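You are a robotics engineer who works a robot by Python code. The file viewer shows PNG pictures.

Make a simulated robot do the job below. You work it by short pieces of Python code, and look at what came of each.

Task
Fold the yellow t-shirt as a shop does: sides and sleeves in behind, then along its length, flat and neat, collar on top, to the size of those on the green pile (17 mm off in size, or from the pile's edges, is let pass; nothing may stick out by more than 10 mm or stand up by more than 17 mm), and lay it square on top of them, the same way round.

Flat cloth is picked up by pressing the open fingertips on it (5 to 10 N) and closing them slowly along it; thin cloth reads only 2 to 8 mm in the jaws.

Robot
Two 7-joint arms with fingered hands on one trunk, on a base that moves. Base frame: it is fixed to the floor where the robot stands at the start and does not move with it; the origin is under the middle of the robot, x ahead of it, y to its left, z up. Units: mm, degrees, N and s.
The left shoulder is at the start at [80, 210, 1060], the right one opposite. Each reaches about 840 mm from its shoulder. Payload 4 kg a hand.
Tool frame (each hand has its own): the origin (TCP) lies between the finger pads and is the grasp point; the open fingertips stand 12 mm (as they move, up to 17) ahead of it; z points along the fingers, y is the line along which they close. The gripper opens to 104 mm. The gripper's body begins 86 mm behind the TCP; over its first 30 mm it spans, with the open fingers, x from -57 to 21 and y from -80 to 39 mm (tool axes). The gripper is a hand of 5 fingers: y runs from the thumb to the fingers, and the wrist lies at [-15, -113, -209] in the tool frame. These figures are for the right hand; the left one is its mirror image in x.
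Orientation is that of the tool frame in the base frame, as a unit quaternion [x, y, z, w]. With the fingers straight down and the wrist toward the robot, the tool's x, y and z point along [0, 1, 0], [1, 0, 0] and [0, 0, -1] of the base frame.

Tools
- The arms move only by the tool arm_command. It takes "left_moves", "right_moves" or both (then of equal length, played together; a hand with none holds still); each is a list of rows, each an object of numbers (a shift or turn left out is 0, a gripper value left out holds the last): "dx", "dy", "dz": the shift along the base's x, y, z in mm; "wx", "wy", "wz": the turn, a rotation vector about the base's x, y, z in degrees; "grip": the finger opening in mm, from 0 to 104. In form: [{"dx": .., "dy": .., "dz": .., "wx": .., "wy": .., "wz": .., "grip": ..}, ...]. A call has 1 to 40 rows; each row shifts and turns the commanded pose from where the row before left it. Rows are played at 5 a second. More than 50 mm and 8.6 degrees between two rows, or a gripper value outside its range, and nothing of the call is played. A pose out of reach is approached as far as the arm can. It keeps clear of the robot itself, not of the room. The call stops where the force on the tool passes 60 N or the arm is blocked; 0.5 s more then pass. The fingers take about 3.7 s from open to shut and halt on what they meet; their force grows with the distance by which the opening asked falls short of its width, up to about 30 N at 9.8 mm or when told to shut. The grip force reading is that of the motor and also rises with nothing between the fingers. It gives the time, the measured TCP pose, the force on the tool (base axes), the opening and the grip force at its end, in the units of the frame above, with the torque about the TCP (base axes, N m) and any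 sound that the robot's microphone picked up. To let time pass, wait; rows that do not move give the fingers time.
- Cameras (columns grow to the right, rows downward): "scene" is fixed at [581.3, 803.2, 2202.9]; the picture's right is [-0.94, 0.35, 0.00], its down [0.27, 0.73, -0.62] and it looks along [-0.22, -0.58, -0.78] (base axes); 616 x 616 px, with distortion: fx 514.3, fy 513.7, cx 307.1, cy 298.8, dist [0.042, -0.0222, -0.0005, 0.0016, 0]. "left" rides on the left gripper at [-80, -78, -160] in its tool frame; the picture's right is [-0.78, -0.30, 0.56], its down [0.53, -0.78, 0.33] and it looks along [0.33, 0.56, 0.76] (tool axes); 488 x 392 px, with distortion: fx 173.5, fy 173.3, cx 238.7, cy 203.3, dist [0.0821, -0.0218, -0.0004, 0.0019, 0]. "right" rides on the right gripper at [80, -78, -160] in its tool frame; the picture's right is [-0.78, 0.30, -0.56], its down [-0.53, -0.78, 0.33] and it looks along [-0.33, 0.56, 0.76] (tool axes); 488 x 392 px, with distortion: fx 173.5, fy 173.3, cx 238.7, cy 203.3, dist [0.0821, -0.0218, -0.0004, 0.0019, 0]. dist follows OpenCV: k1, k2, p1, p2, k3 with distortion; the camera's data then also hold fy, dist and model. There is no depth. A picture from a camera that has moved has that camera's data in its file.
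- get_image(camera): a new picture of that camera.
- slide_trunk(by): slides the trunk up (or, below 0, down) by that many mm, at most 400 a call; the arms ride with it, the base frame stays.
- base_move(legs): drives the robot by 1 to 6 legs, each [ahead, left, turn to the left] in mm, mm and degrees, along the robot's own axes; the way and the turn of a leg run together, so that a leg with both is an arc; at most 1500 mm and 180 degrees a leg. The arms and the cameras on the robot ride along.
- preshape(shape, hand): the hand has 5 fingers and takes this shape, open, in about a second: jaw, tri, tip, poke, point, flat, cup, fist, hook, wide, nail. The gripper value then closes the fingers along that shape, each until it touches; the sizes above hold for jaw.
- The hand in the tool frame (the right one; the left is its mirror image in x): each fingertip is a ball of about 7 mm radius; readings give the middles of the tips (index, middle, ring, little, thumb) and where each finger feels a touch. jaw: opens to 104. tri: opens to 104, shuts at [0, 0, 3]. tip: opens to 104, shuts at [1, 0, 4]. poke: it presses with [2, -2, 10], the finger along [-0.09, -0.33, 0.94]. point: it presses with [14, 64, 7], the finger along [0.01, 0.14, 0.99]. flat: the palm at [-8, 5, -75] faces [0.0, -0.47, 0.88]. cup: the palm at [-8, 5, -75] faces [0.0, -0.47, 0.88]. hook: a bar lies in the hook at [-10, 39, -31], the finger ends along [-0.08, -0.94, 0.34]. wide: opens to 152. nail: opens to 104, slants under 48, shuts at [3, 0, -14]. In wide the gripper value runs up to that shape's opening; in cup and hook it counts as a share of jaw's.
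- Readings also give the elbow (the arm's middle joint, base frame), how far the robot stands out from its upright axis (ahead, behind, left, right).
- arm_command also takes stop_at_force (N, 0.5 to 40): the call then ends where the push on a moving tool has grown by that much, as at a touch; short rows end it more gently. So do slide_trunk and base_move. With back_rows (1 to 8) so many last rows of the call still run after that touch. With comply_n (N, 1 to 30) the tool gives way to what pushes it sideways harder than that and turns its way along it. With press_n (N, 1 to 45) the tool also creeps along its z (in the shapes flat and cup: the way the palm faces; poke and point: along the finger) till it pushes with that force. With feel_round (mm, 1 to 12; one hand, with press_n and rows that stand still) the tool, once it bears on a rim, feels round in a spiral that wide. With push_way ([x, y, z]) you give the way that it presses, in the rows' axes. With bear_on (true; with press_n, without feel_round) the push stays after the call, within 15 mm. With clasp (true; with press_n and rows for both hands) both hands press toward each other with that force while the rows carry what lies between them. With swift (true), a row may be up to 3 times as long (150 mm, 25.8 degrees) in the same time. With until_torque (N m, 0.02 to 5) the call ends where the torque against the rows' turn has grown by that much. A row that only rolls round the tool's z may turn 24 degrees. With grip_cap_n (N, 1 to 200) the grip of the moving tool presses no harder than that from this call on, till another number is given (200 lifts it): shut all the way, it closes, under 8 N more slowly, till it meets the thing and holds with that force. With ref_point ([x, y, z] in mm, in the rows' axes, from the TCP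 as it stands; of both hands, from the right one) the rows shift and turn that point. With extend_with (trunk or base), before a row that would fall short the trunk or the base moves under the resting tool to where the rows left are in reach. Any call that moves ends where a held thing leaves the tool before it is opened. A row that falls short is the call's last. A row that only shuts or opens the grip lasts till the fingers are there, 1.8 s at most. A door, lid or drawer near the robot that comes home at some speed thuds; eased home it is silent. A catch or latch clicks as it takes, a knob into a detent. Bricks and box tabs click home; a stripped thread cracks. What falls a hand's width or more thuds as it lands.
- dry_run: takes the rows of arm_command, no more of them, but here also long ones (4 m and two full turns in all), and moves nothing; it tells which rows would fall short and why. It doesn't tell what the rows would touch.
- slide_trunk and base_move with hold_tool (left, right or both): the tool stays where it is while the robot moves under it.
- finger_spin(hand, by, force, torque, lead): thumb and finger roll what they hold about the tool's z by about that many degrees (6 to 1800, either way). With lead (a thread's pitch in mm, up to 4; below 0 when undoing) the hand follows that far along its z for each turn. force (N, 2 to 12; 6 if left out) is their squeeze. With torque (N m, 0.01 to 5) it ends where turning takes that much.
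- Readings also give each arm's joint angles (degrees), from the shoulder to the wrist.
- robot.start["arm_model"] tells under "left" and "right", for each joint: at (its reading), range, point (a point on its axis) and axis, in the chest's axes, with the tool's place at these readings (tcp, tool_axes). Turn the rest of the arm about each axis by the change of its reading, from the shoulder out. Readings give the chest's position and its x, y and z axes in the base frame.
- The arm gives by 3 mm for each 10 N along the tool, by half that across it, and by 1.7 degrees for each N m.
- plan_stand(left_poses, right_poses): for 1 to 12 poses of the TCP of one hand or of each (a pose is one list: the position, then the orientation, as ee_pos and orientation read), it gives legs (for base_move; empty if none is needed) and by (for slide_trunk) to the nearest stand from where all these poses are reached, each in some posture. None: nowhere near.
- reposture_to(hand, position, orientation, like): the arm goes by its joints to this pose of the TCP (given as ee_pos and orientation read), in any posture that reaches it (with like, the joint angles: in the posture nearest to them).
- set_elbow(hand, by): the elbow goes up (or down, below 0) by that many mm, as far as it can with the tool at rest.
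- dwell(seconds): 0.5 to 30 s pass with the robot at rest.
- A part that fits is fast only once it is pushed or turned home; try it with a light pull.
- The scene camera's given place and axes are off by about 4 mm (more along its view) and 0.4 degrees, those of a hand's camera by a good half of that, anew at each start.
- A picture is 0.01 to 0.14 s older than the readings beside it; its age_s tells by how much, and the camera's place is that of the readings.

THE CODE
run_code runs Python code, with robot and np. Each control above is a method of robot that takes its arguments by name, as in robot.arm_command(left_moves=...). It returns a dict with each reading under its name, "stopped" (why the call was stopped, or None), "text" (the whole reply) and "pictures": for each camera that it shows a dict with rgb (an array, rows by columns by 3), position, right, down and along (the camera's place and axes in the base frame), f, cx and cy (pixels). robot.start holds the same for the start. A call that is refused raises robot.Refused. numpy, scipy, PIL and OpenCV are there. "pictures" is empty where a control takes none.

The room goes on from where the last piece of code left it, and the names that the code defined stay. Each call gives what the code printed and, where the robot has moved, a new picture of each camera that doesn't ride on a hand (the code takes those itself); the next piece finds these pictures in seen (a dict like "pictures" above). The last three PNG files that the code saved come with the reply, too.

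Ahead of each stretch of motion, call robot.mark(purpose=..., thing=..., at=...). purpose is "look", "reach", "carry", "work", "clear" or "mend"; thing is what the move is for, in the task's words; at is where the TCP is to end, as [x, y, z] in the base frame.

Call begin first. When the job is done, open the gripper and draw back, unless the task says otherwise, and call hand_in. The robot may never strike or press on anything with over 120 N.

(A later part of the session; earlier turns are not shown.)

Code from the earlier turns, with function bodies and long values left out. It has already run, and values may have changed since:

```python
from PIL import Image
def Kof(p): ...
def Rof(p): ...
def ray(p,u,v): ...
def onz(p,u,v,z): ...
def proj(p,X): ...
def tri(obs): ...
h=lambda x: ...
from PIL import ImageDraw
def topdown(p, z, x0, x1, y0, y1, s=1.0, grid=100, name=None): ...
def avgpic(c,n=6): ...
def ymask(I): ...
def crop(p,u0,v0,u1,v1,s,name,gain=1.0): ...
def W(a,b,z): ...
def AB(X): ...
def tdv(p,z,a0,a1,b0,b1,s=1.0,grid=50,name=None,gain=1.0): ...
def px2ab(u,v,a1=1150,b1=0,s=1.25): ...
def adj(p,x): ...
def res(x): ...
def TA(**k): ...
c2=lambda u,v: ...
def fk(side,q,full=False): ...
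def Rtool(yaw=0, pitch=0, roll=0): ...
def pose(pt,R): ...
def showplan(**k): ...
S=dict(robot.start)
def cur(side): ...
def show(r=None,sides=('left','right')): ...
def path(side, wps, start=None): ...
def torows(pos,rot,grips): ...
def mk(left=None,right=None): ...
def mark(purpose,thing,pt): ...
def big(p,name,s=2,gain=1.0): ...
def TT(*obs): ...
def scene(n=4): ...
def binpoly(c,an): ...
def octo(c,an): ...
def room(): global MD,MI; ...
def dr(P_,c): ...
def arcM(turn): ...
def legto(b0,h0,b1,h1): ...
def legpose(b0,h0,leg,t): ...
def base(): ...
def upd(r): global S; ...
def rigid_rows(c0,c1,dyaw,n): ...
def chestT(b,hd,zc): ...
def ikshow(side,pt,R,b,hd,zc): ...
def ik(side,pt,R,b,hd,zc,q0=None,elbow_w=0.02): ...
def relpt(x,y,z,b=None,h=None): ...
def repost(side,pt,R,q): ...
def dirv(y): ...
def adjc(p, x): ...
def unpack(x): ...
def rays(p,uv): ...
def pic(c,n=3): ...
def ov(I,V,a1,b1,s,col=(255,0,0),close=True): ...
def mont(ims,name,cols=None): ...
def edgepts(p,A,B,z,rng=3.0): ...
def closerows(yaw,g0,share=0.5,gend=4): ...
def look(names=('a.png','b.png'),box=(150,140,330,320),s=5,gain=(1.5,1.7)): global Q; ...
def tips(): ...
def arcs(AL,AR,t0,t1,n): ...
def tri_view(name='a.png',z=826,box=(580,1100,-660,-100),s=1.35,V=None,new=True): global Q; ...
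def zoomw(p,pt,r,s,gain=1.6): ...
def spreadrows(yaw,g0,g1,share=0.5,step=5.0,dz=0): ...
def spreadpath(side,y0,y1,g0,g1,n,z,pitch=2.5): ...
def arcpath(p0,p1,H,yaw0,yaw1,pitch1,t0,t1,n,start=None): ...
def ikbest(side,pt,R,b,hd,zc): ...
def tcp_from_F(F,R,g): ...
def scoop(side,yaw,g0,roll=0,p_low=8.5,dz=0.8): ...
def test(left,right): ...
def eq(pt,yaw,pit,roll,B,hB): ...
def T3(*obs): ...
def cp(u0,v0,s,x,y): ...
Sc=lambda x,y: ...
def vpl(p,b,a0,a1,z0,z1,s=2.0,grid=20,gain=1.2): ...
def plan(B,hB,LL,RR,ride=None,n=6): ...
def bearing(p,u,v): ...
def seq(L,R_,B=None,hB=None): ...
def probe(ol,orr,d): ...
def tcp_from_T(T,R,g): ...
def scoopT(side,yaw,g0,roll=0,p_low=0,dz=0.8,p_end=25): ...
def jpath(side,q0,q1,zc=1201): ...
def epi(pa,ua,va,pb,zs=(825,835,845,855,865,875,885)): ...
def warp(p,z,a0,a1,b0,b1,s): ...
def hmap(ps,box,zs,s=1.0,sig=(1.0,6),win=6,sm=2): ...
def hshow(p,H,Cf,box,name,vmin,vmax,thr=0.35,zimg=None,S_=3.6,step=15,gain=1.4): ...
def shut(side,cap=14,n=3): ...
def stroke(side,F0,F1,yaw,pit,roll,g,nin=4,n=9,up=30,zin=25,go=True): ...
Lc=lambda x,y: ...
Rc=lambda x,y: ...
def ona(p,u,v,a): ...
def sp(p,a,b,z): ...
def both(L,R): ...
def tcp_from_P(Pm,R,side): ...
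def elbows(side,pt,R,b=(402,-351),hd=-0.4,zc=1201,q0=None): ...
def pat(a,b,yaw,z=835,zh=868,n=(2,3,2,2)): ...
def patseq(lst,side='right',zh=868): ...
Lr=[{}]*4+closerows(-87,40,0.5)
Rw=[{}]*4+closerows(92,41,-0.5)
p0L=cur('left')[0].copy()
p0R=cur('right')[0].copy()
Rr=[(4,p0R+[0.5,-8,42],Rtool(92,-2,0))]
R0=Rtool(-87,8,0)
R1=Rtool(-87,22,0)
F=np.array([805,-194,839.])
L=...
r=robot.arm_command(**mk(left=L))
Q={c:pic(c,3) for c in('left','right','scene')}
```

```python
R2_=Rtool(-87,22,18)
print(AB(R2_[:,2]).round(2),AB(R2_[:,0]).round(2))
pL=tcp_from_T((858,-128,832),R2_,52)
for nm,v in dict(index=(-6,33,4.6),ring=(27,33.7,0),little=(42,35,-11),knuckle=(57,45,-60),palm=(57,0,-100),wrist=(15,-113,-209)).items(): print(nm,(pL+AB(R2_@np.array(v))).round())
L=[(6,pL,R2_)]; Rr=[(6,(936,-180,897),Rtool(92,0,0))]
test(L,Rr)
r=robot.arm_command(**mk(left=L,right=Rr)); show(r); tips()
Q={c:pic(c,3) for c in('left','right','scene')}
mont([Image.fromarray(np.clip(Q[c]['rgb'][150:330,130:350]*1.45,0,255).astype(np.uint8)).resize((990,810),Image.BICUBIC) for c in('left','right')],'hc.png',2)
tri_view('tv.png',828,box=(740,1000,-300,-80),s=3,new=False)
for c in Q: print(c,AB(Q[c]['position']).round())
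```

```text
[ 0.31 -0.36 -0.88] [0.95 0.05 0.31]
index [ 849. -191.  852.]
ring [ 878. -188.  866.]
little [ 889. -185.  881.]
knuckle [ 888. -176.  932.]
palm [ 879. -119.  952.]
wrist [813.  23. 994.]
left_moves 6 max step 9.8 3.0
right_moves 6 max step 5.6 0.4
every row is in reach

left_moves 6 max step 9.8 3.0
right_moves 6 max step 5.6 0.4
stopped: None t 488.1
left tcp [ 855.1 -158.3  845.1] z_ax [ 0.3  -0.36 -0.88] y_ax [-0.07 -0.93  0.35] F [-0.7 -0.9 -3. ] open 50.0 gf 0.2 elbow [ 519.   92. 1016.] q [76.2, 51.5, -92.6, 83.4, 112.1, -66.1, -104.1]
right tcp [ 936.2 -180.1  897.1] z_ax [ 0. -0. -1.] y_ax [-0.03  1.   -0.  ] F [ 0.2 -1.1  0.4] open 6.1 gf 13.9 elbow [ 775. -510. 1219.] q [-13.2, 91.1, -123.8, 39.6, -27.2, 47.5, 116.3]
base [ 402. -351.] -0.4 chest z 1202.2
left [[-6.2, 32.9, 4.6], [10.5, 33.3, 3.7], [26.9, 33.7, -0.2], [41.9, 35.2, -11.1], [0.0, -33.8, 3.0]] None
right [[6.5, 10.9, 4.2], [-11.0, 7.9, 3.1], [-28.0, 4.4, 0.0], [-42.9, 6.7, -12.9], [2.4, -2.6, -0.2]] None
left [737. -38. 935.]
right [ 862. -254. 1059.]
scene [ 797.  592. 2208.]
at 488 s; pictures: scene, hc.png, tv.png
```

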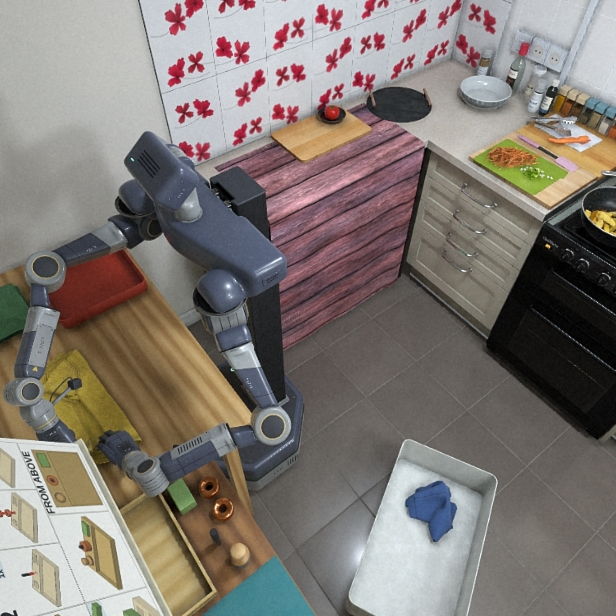

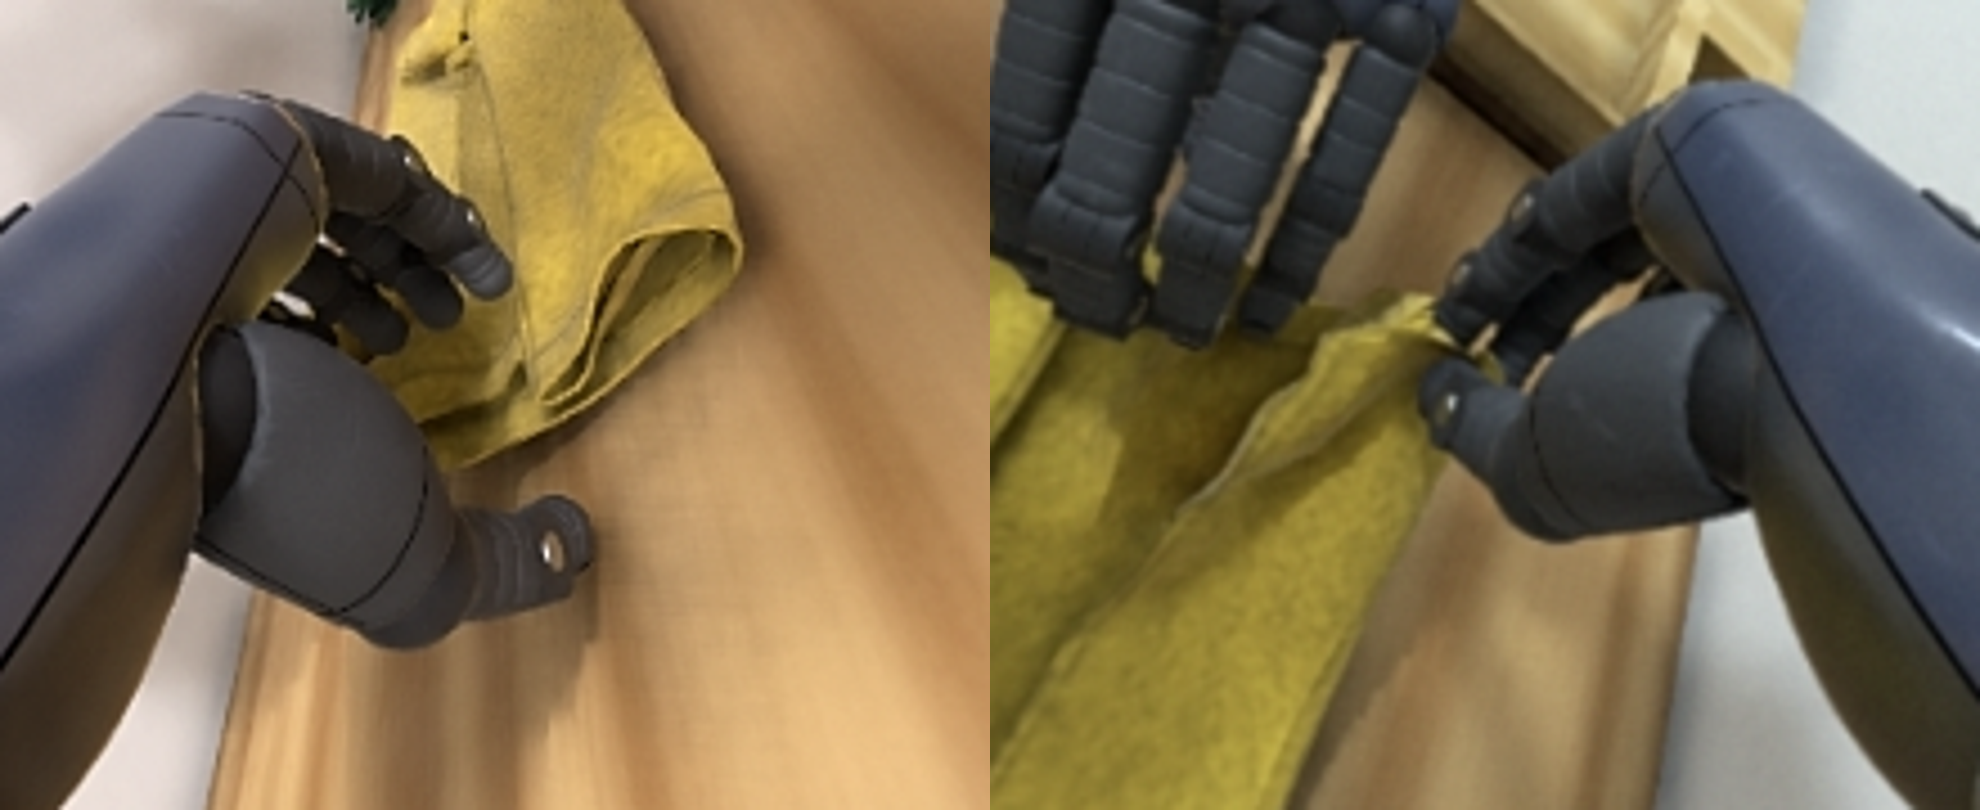

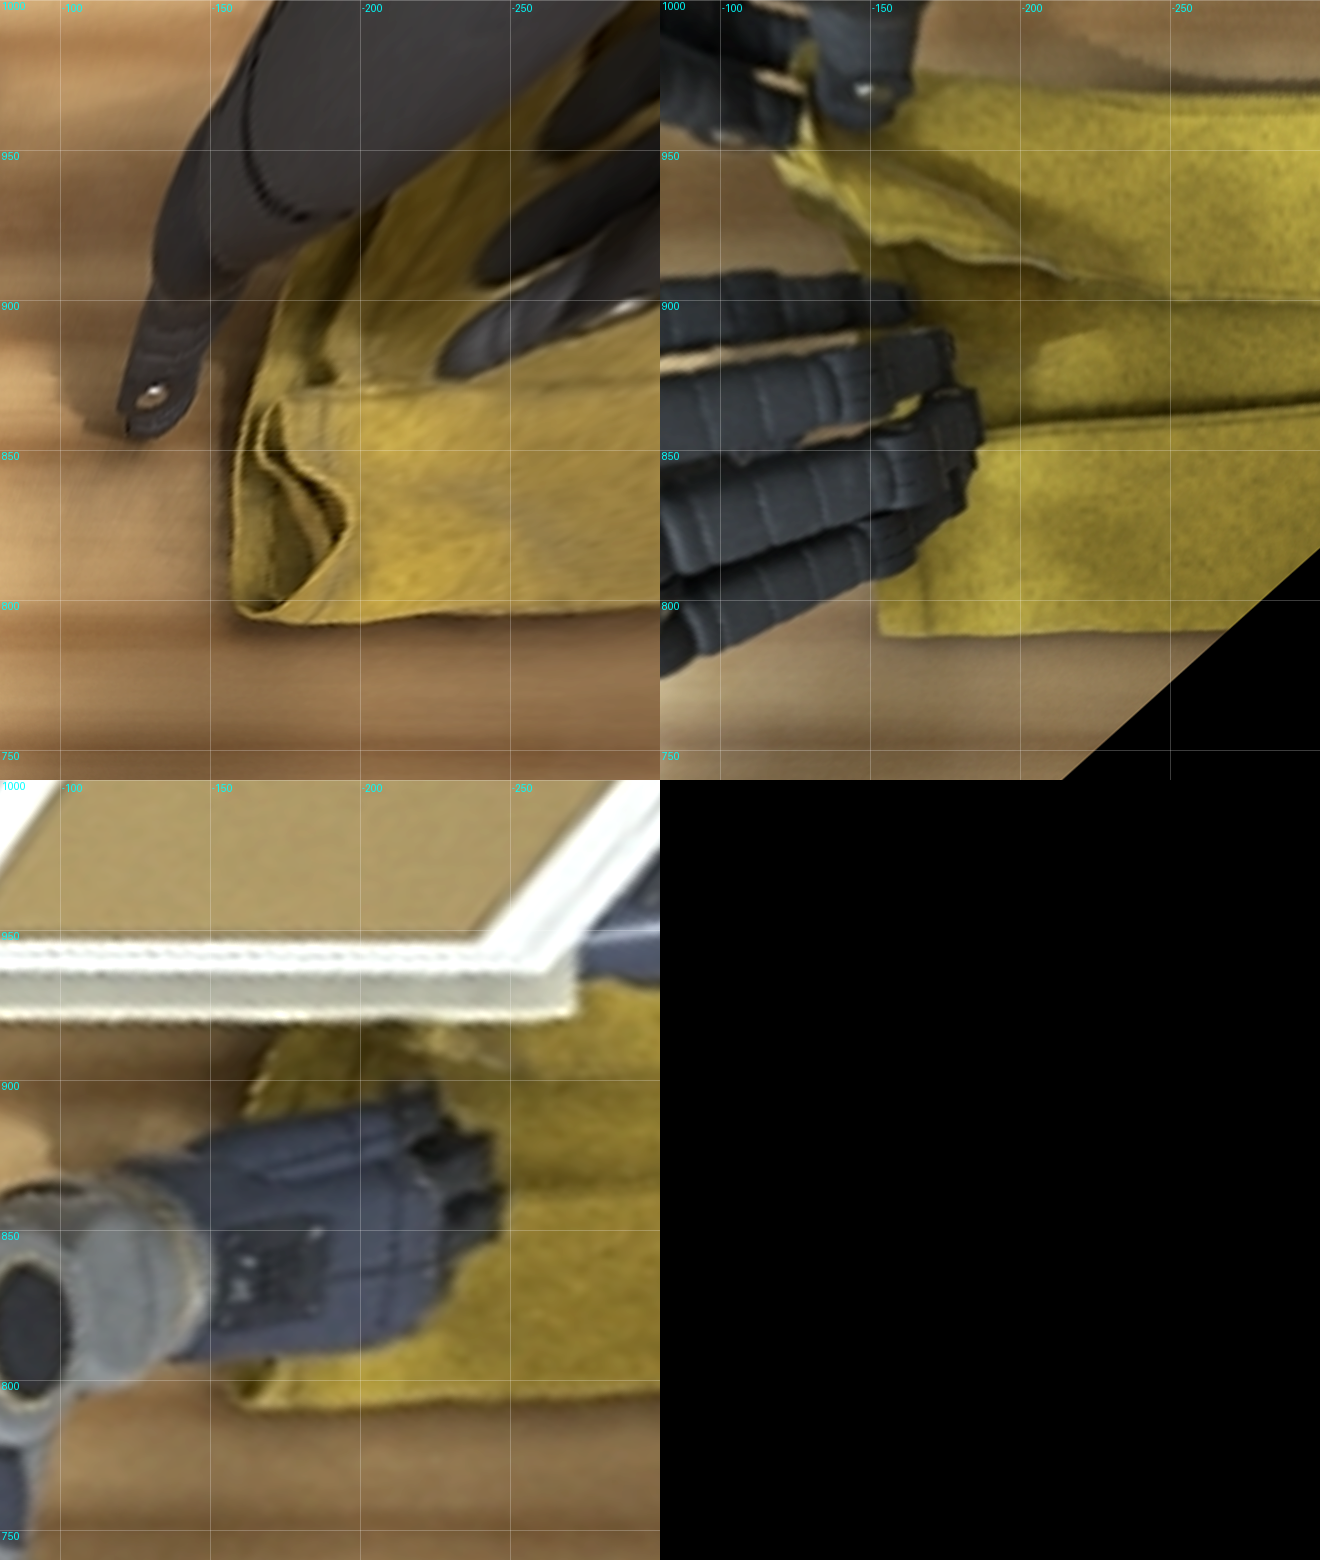

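```python
Ra=Rtool(-87,26,18); Rb=Rtool(-87,27,8)
L=[(2,tcp_from_T((867,-138,830.5),Ra,52),Ra),(3,tcp_from_T((866,-167,830.5),Ra,52),Ra),(4,tcp_from_T((838,-173,831),Rtool(-87,27,13),52),Rtool(-87,27,13)),(4,tcp_from_T((808,-176,832),Rb,52),Rb)]
test(L,None)
mark('mend','yellow t-shirt (near hem corner, regrip all layers)',L[-1][1])
r=robot.arm_command(**mk(left=L)); show(r); tips()
Q={c:pic(c,3) for c in('left','right','scene')}
mont([Image.fromarray(np.clip(Q[c]['rgb'][150:330,130:350]*1.45,0,255).astype(np.uint8)).resize((990,810),Image.BICUBIC) for c in('left','right')],'hc.png',2)
tri_view('tv.png',828,box=(740,1000,-300,-80),s=3,new=False)
```

```text
left_moves 13 max step 12.1 2.1
every row is in reach

left_moves 13 max step 12.1 2.1
stopped: None t 491.2
left tcp [ 806.6 -204.6  849.4] z_ax [ 0.14 -0.45 -0.88] y_ax [-0.02 -0.89  0.45] F [ 1.2  0.  -0.6] open 50.4 gf 0.0 elbow [ 507.   88. 1008.] q [78.8, 49.2, -98.0, 89.1, 113.9, -66.6, -95.0]
right tcp [ 936.1 -180.   897. ] z_ax [ 0. -0. -1.] y_ax [-0.03  1.   -0.  ] F [ 0.  -1.2  0.4] open 6.1 gf 14.5 elbow [ 775. -510. 1219.] q [-13.2, 91.1, -123.8, 39.6, -27.2, 47.6, 116.3]
base [ 402. -351.] -0.4 chest z 1201.7
left [[-6.2, 32.9, 4.6], [10.5, 33.3, 3.7], [26.9, 33.7, -0.2], [41.9, 35.2, -11.1], [0.0, -33.8, 3.0]] None
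right [[6.5, 10.9, 4.2], [-11.0, 7.9, 3.1], [-28.0, 4.4, 0.0], [-42.9, 6.7, -12.9], [2.4, -2.6, -0.2]] None
at 491 s; pictures: scene, hc.png, tv.png
```

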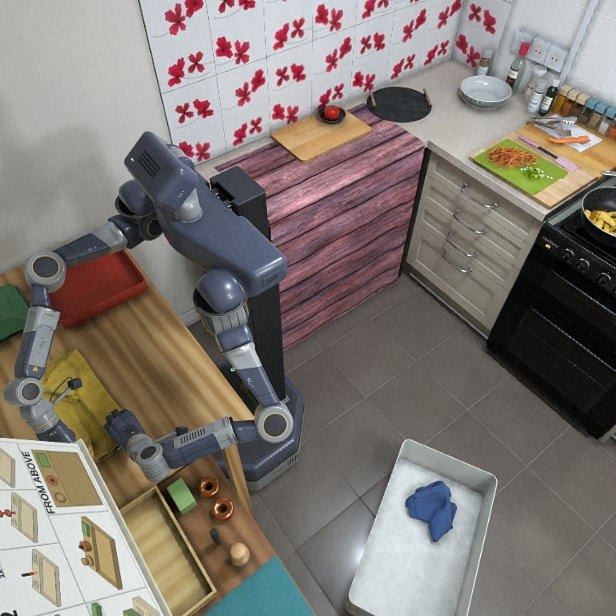

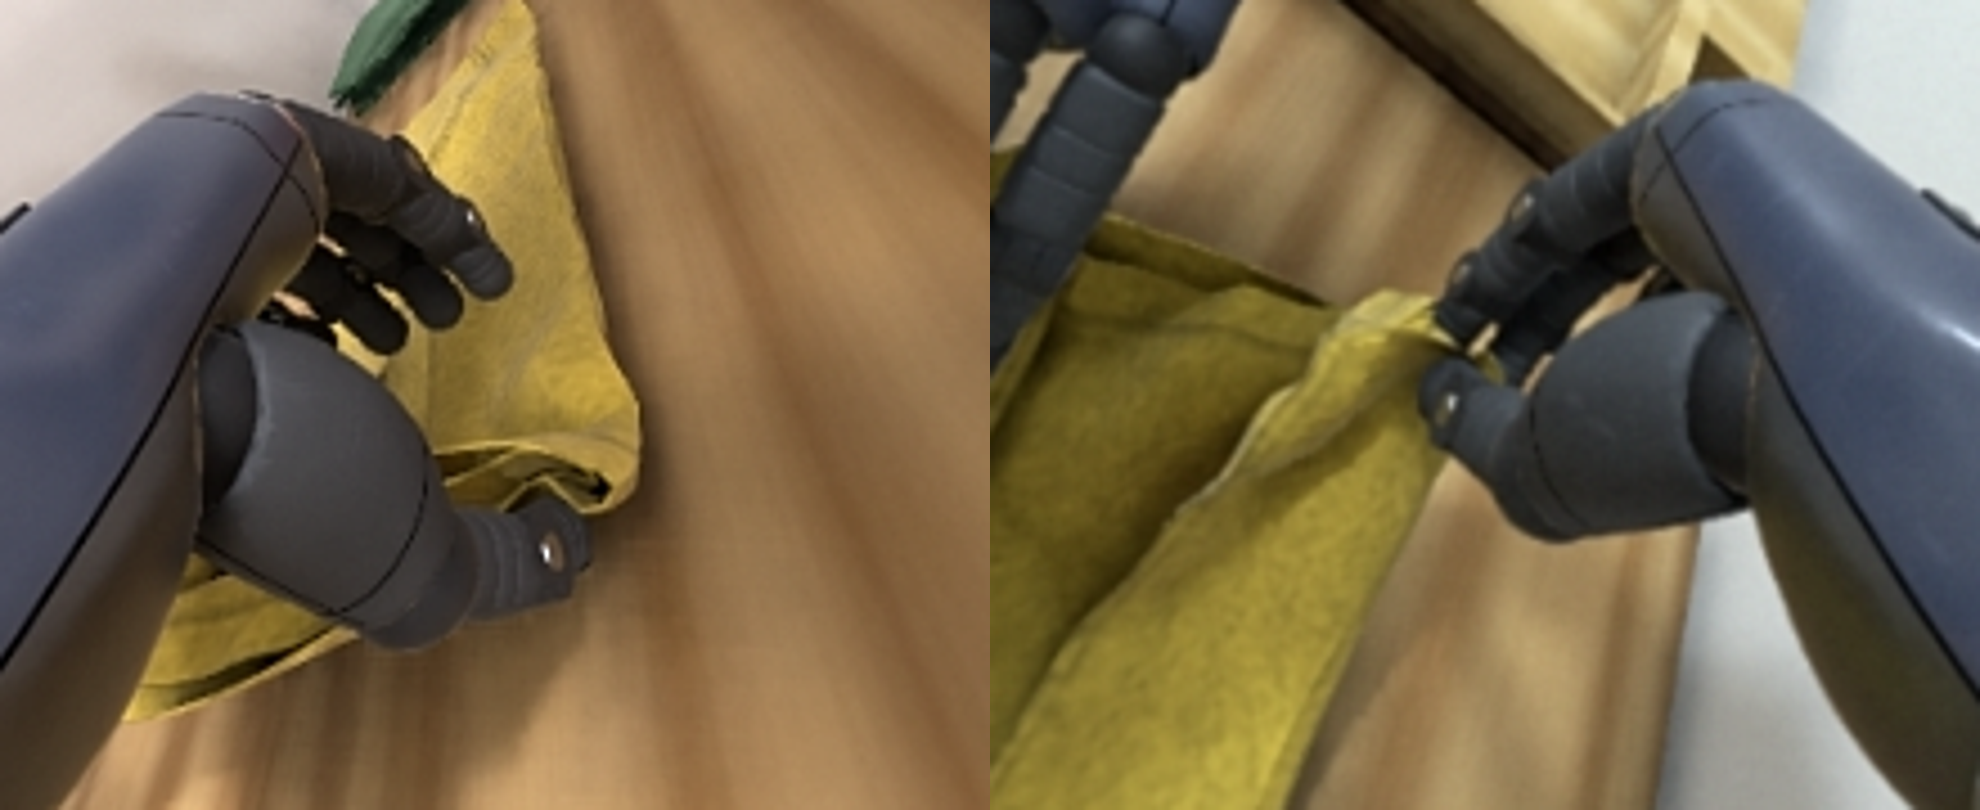

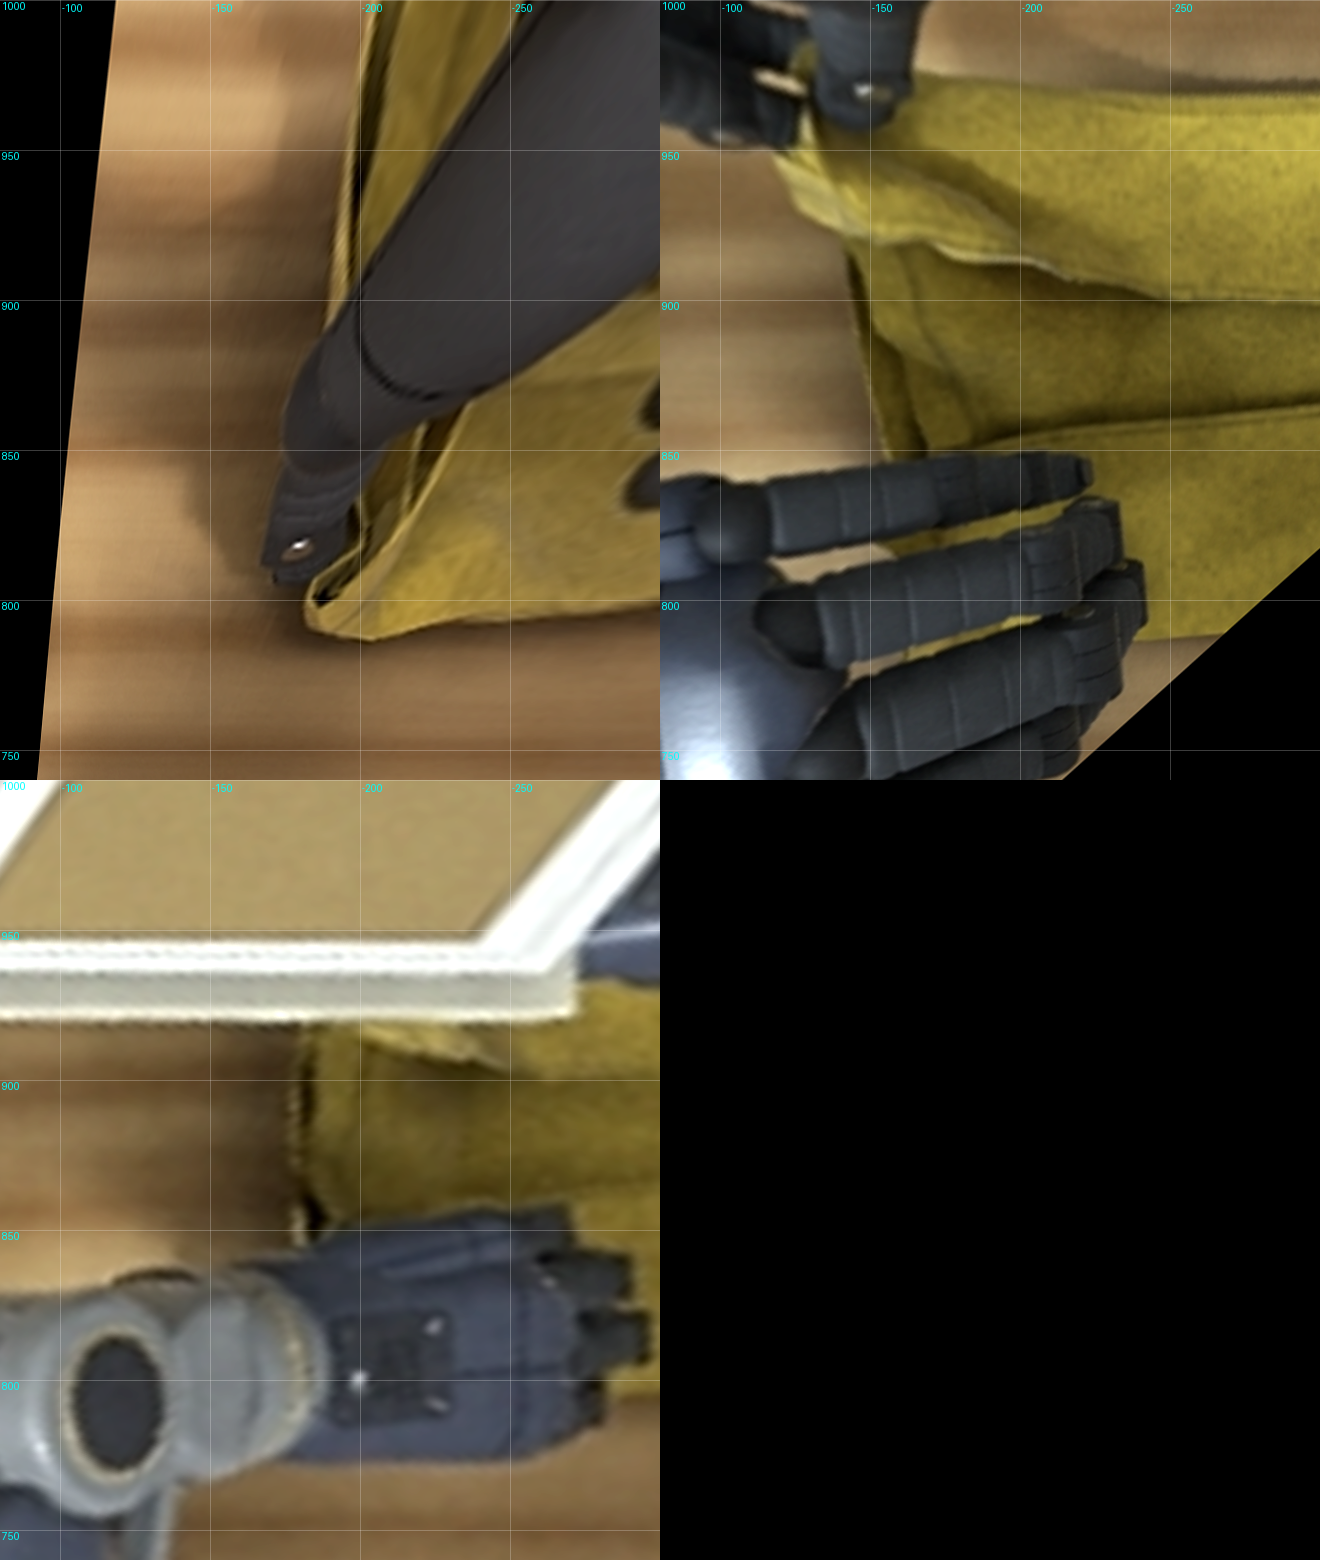

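```python
p=Q['left']; crop(p,215,225,285,285,14,'a.png',1.6)
pt,R=cur('left')
T=pt+AB(R@np.array([0,-33.8,3.0])); print(T)
im=Image.open('a.png'); d=ImageDraw.Draw(im)
for v,col in(((0,-33.8,3),'red'),((0,-26.8,3),'cyan'),((0,-26.8,-7),'lime'),((0,-26.8,-17),'magenta')):
    uv=proj(p,W(*(pt+AB(R@np.array(v,float))))[None])[0]; x,y=(uv[0]-215+.5)*14,(uv[1]-225+.5)*14; d.ellipse([x-5,y-5,x+5,y+5],fill=col)
im.save('a.png')
```

```text
[ 807.59635755 -175.75273903  831.50722972]
at 491 s; pictures: a.png
```

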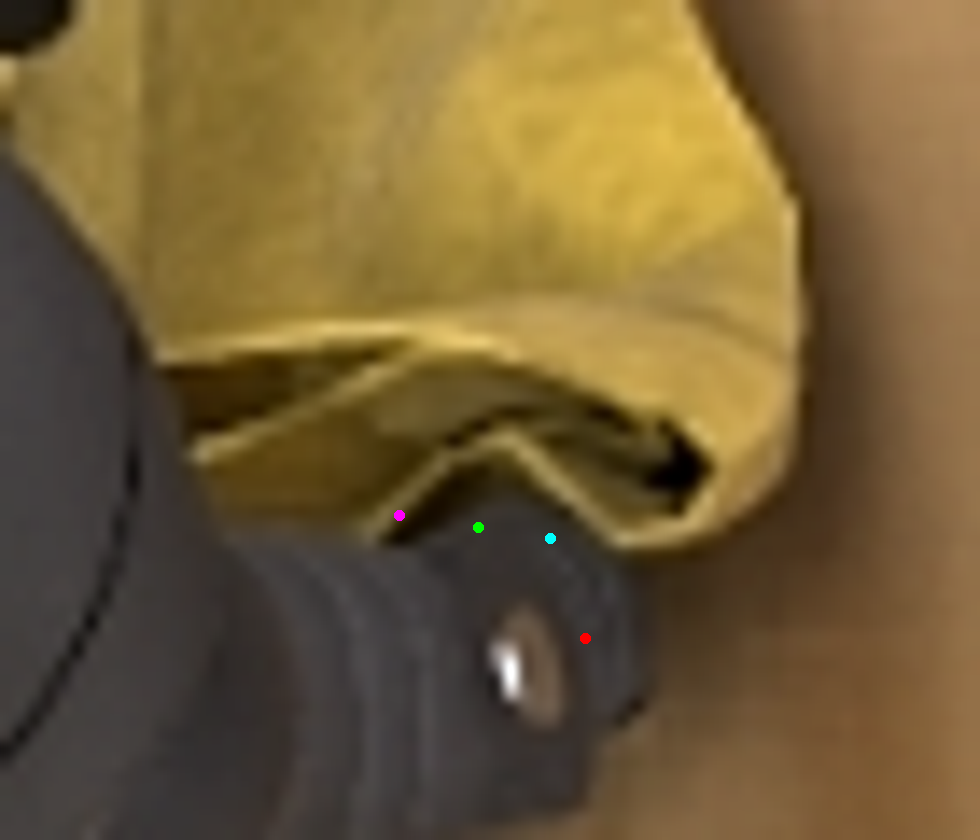

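```python
T0=np.array([808.,-185,830.3]); L=[]
seqs=[(25,6,52,None,(0,4,0.5)),(22,5,47,46,(0,1,0)),(19,4,41,40,(0,0,0)),(17,3,35,34,(0,0,0)),(16,2,29,28,(0,0,0)),(15,1,23,22,(0,0,0)),(14,0,17,16,(0,0,0)),(13,0,12,10,(0,0,0)),(12,0,8,0,(0,0,0.3)),(12,0,5,None,(0,0,0.6)),(12,0,4,None,(0,0,1)),(12,0,4,None,(0,0,1)),(12,0,4,None,(0,0,1))]
for pit,ro,g,send,d in seqs:
    R=Rtool(-87,pit,ro); L.append((1,tcp_from_T(T0+d,R,g),R,send))
r=robot.arm_command(**mk(left=L),grip_cap_n=14); show(r,('left',))
if S['left_finger_force']<8: shut('left')
tips()
Q={c:pic(c,3) for c in('left','right','scene')}
crop(Q['left'],200,200,280,280,12,'a.png',1.6)
mont([Image.fromarray(np.clip(Q[c]['rgb'][150:330,130:350]*1.45,0,255).astype(np.uint8)).resize((990,810),Image.BICUBIC) for c in('left','right')],'hc.png',2)
```

```text
left_moves 13 max step 6.4 3.2
stopped: None t 494.3
left tcp [ 808.3 -194.1  836.2] z_ax [ 0.01 -0.21 -0.98] y_ax [ 0.05 -0.98  0.21] F [-1.6 -1.9  1.1] open 10.8 gf 14.3 elbow [ 553.  108. 1050.] q [70.0, 58.8, -100.0, 91.0, 106.3, -62.6, -76.7]
base [ 402. -351.] -0.4 chest z 1201.8
left [[-4.7, 11.9, 3.7], [11.6, 13.0, 4.5], [27.7, 9.1, 0.8], [43.2, 11.1, -11.8], [-0.2, -4.9, 0.3]] None
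right [[6.5, 10.9, 4.2], [-11.0, 7.9, 3.1], [-28.0, 4.4, 0.0], [-42.9, 6.7, -12.9], [2.4, -2.6, -0.2]] None
at 494 s; pictures: scene, a.png, hc.png
```

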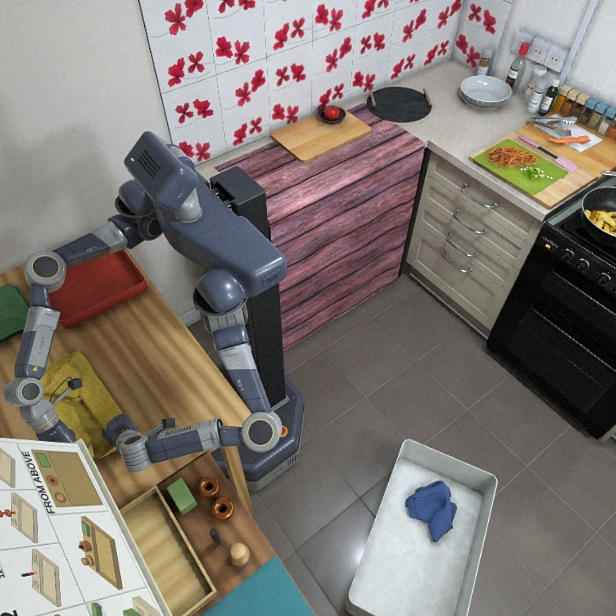

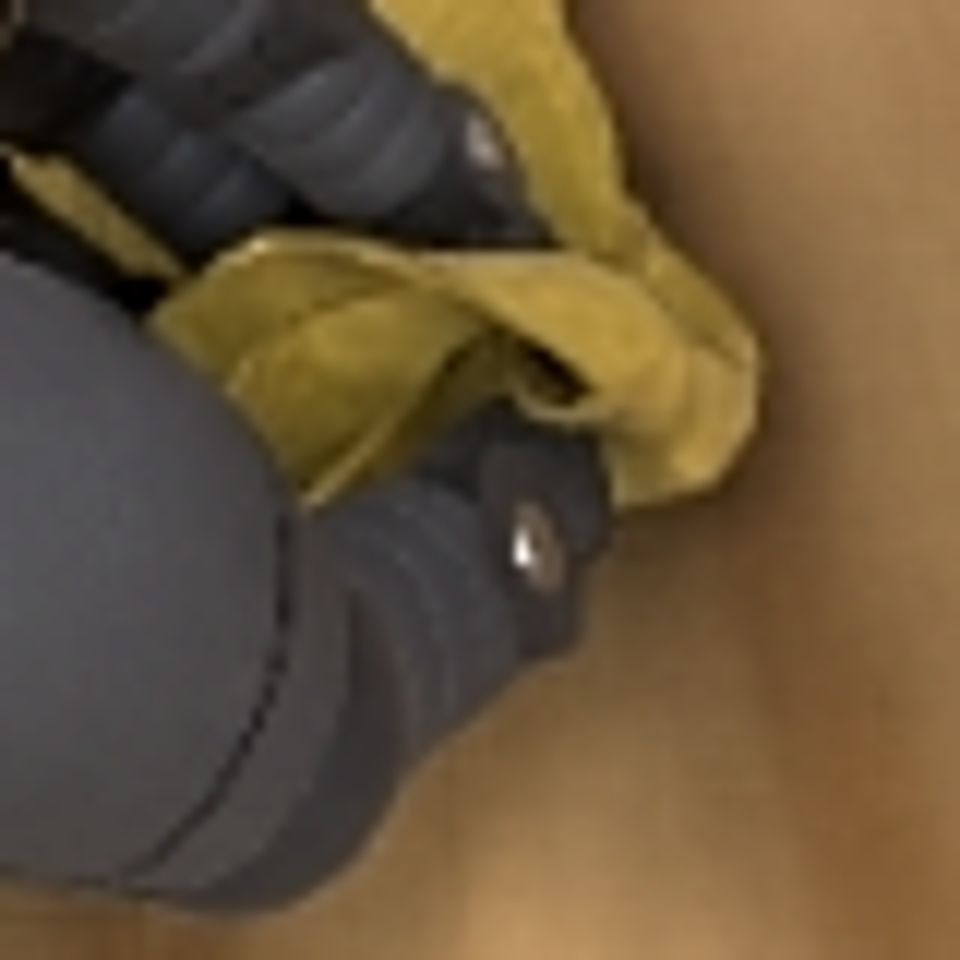

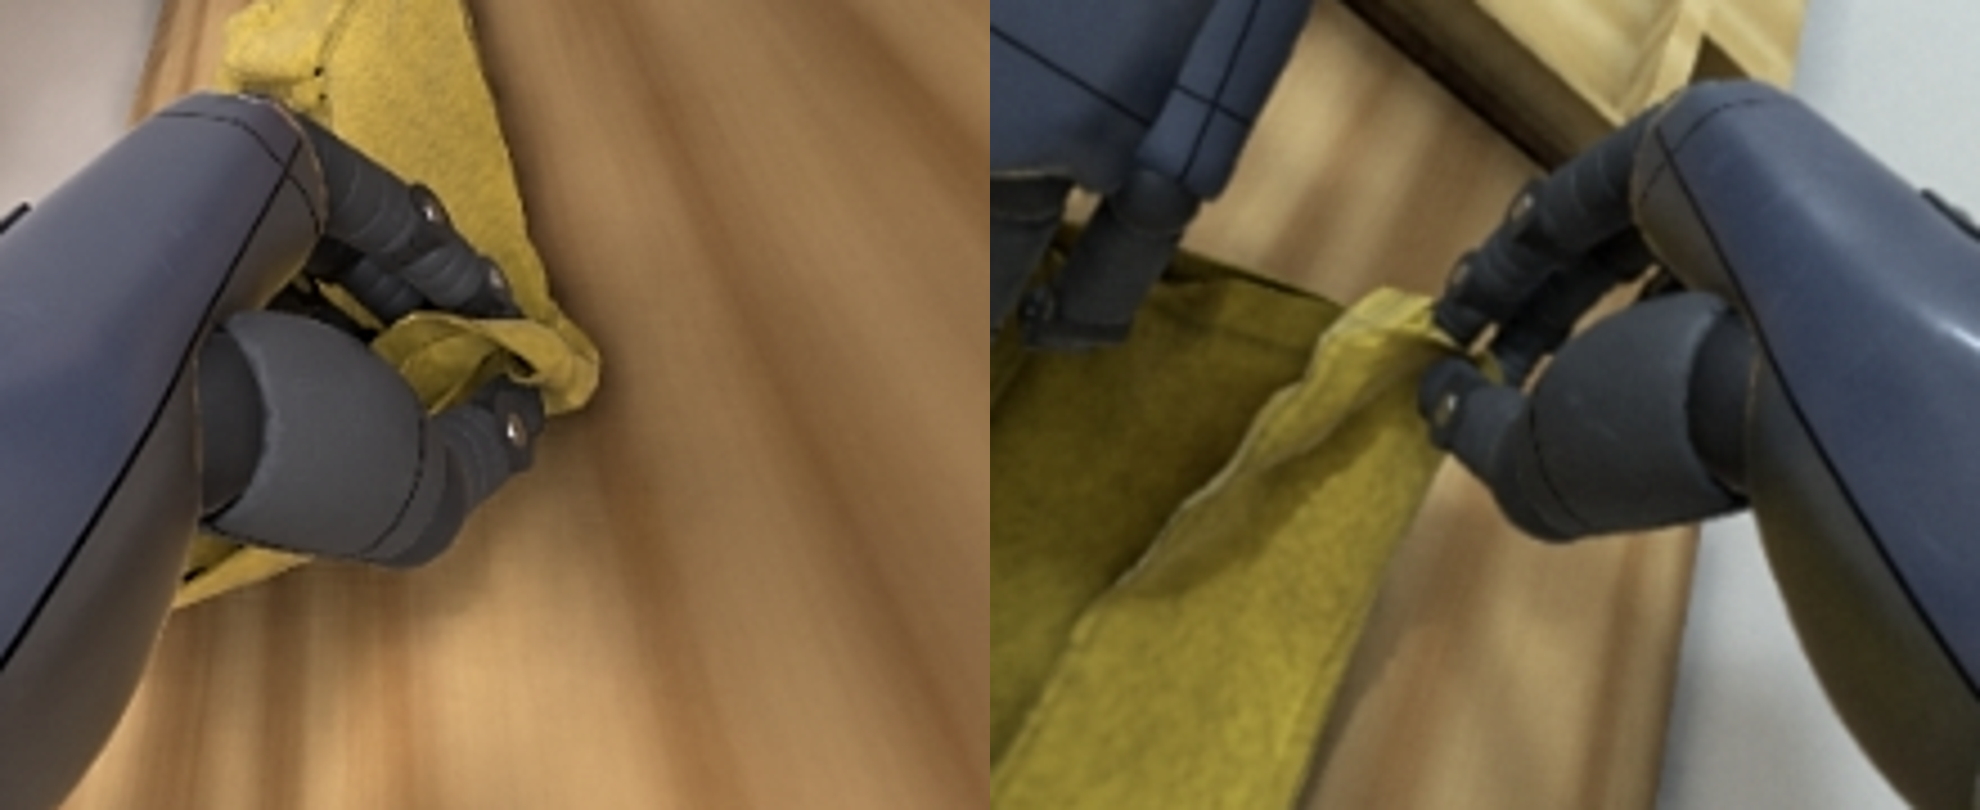

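```python
def ell(p0,p1,H,t):
    p0=np.array(p0,float);p1=np.array(p1,float); w=(1-np.cos(np.pi*t))/2; p=p0+(p1-p0)*w; p[2]+=H*np.sin(np.pi*t); return p
AL_=((808,-180,830),(831,-539,855)); AR_=((935,-160,830),(959,-547,855))
L=[];Rr=[]
for n,t,pl,pr in [(5,0.2,6,0),(3,0.35,1,3),(3,0.5,-4,8),(3,0.64,-10,14),(4,0.77,-16,20)]:
    L.append((n,ell(*AL_,118,t),Rtool(-87,pl,0))); Rr.append((n,ell(*AR_,118,t),Rtool(92,pr,0)))
print(L[-1][1],Rr[-1][1])
test(L,Rr)
mark('work','yellow t-shirt (fold hem half over)',(831,-539,855))
r=robot.arm_command(**mk(left=L,right=Rr)); show(r)
tri_view('tv.png',830,box=(740,1040,-660,-280),s=2)
mont([Image.fromarray(np.clip(Q[c]['rgb']*1.35,0,255).astype(np.uint8)).resize((976,784),Image.BICUBIC) for c in('left','right')],'hc.png',2)
```

```text
[ 828.1262773  -494.144937    929.91118848] [ 956.00133284 -498.64649197  929.91118848]
left_moves 18 max step 29.0 2.0
right_moves 18 max step 31.2 2.0
every row is in reach

left_moves 18 max step 29.0 2.0
right_moves 18 max step 31.2 2.0
stopped: None t 498.4
left tcp [ 828.1 -495.7  927. ] z_ax [-0.01  0.28 -0.96] y_ax [ 0.05 -0.96 -0.28] F [-1.7 -0.6 -1.1] open 9.0 gf 13.4 elbow [ 782. -148. 1190.] q [-4.9, 88.1, -95.1, 70.4, 94.0, -64.1, -12.4]
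right tcp [ 956.1 -501.   929. ] z_ax [-0.02  0.34 -0.94] y_ax [-0.03  0.94  0.34] F [-0.2 -1.9  0.3] open 6.1 gf 14.0 elbow [ 703. -761. 1186.] q [37.9, 86.3, -110.3, 52.3, -19.7, 71.2, 80.2]
base [ 402. -351.] -0.4 chest z 1197.8
at 498 s; pictures: scene, tv.png, hc.png
```

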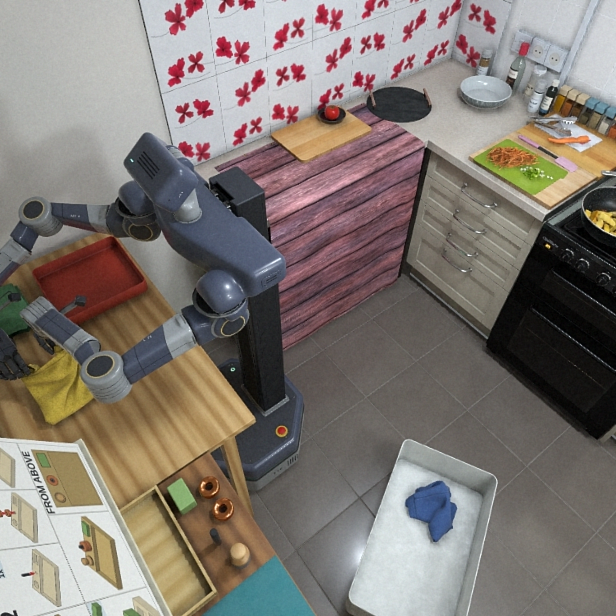

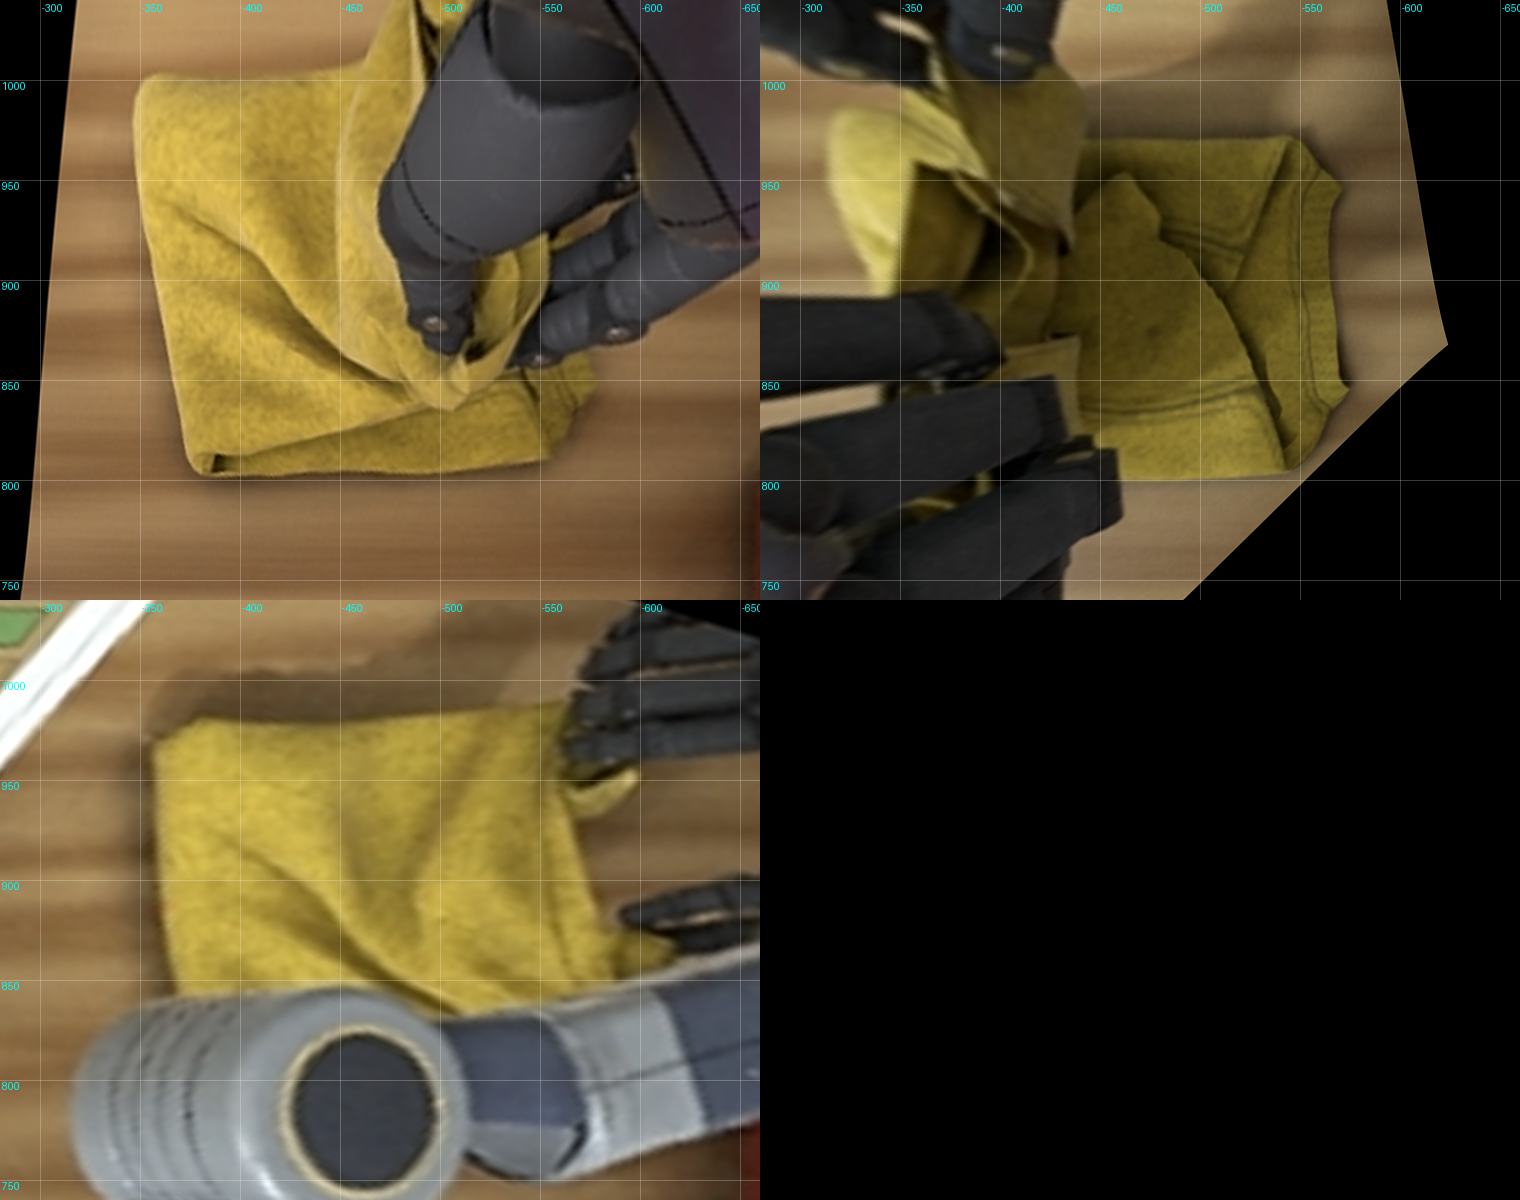

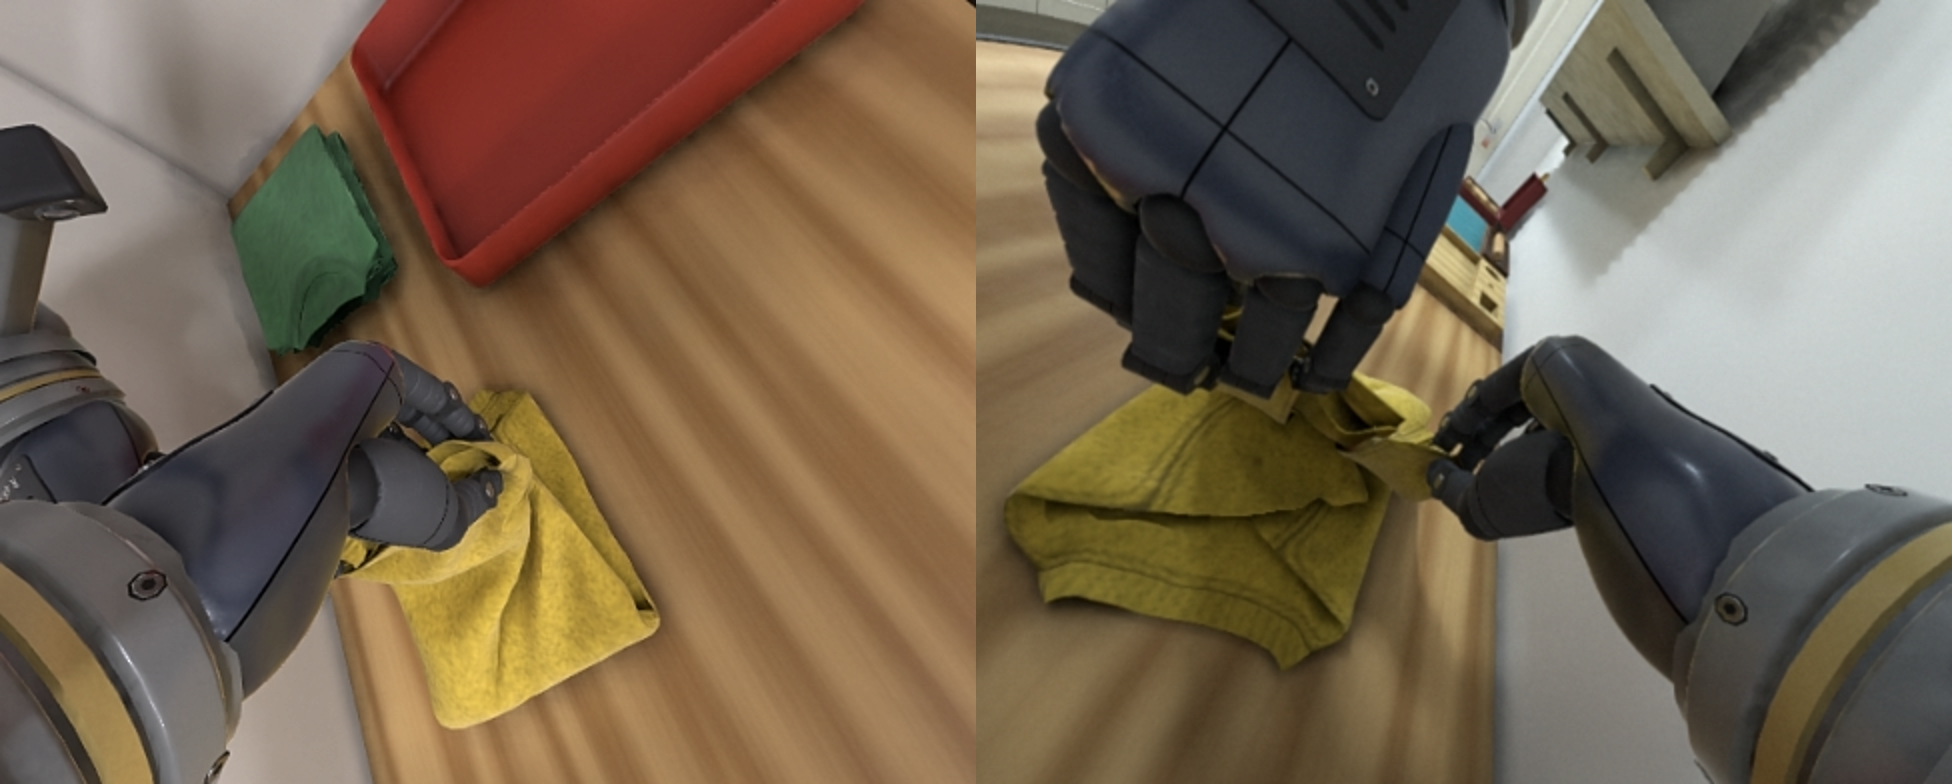

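```python
L_,R_,S_=Q['left'],Q['right'],Q['scene']
print('near collar tip',T3(sp(L_,847,-579,830),sp(R_,846,-575,830)))
print('near shoulder',T3(sp(L_,811,-555,830),sp(R_,805,-546,830)))
print('seam',T3(sp(L_,852,-541,830),sp(R_,849,-529,830)))
for c in Q: print(c,AB(Q[c]['position']).round())
H,Cf=hmap([L_,S_],(790,1000,-470,-320),np.arange(822,900,2.),s=1.0)
hshow(L_,H,Cf,(790,1000,-470,-320),'h.png',822,900,thr=0.3)
crop(R_,0,170,260,350,6,'c.png',1.7)
```

```text
near collar tip (array([ 846., -577.,  834.]), [1.0, 1.0])
near shoulder (array([ 809., -551.,  842.]), [0.8, 0.8])
seam (array([ 849., -536.,  843.]), [2.6, 2.6])
left [ 747. -474. 1100.]
right [ 885. -627. 1056.]
scene [ 797.  592. 2208.]
at 498 s; pictures: h.png, c.png
```

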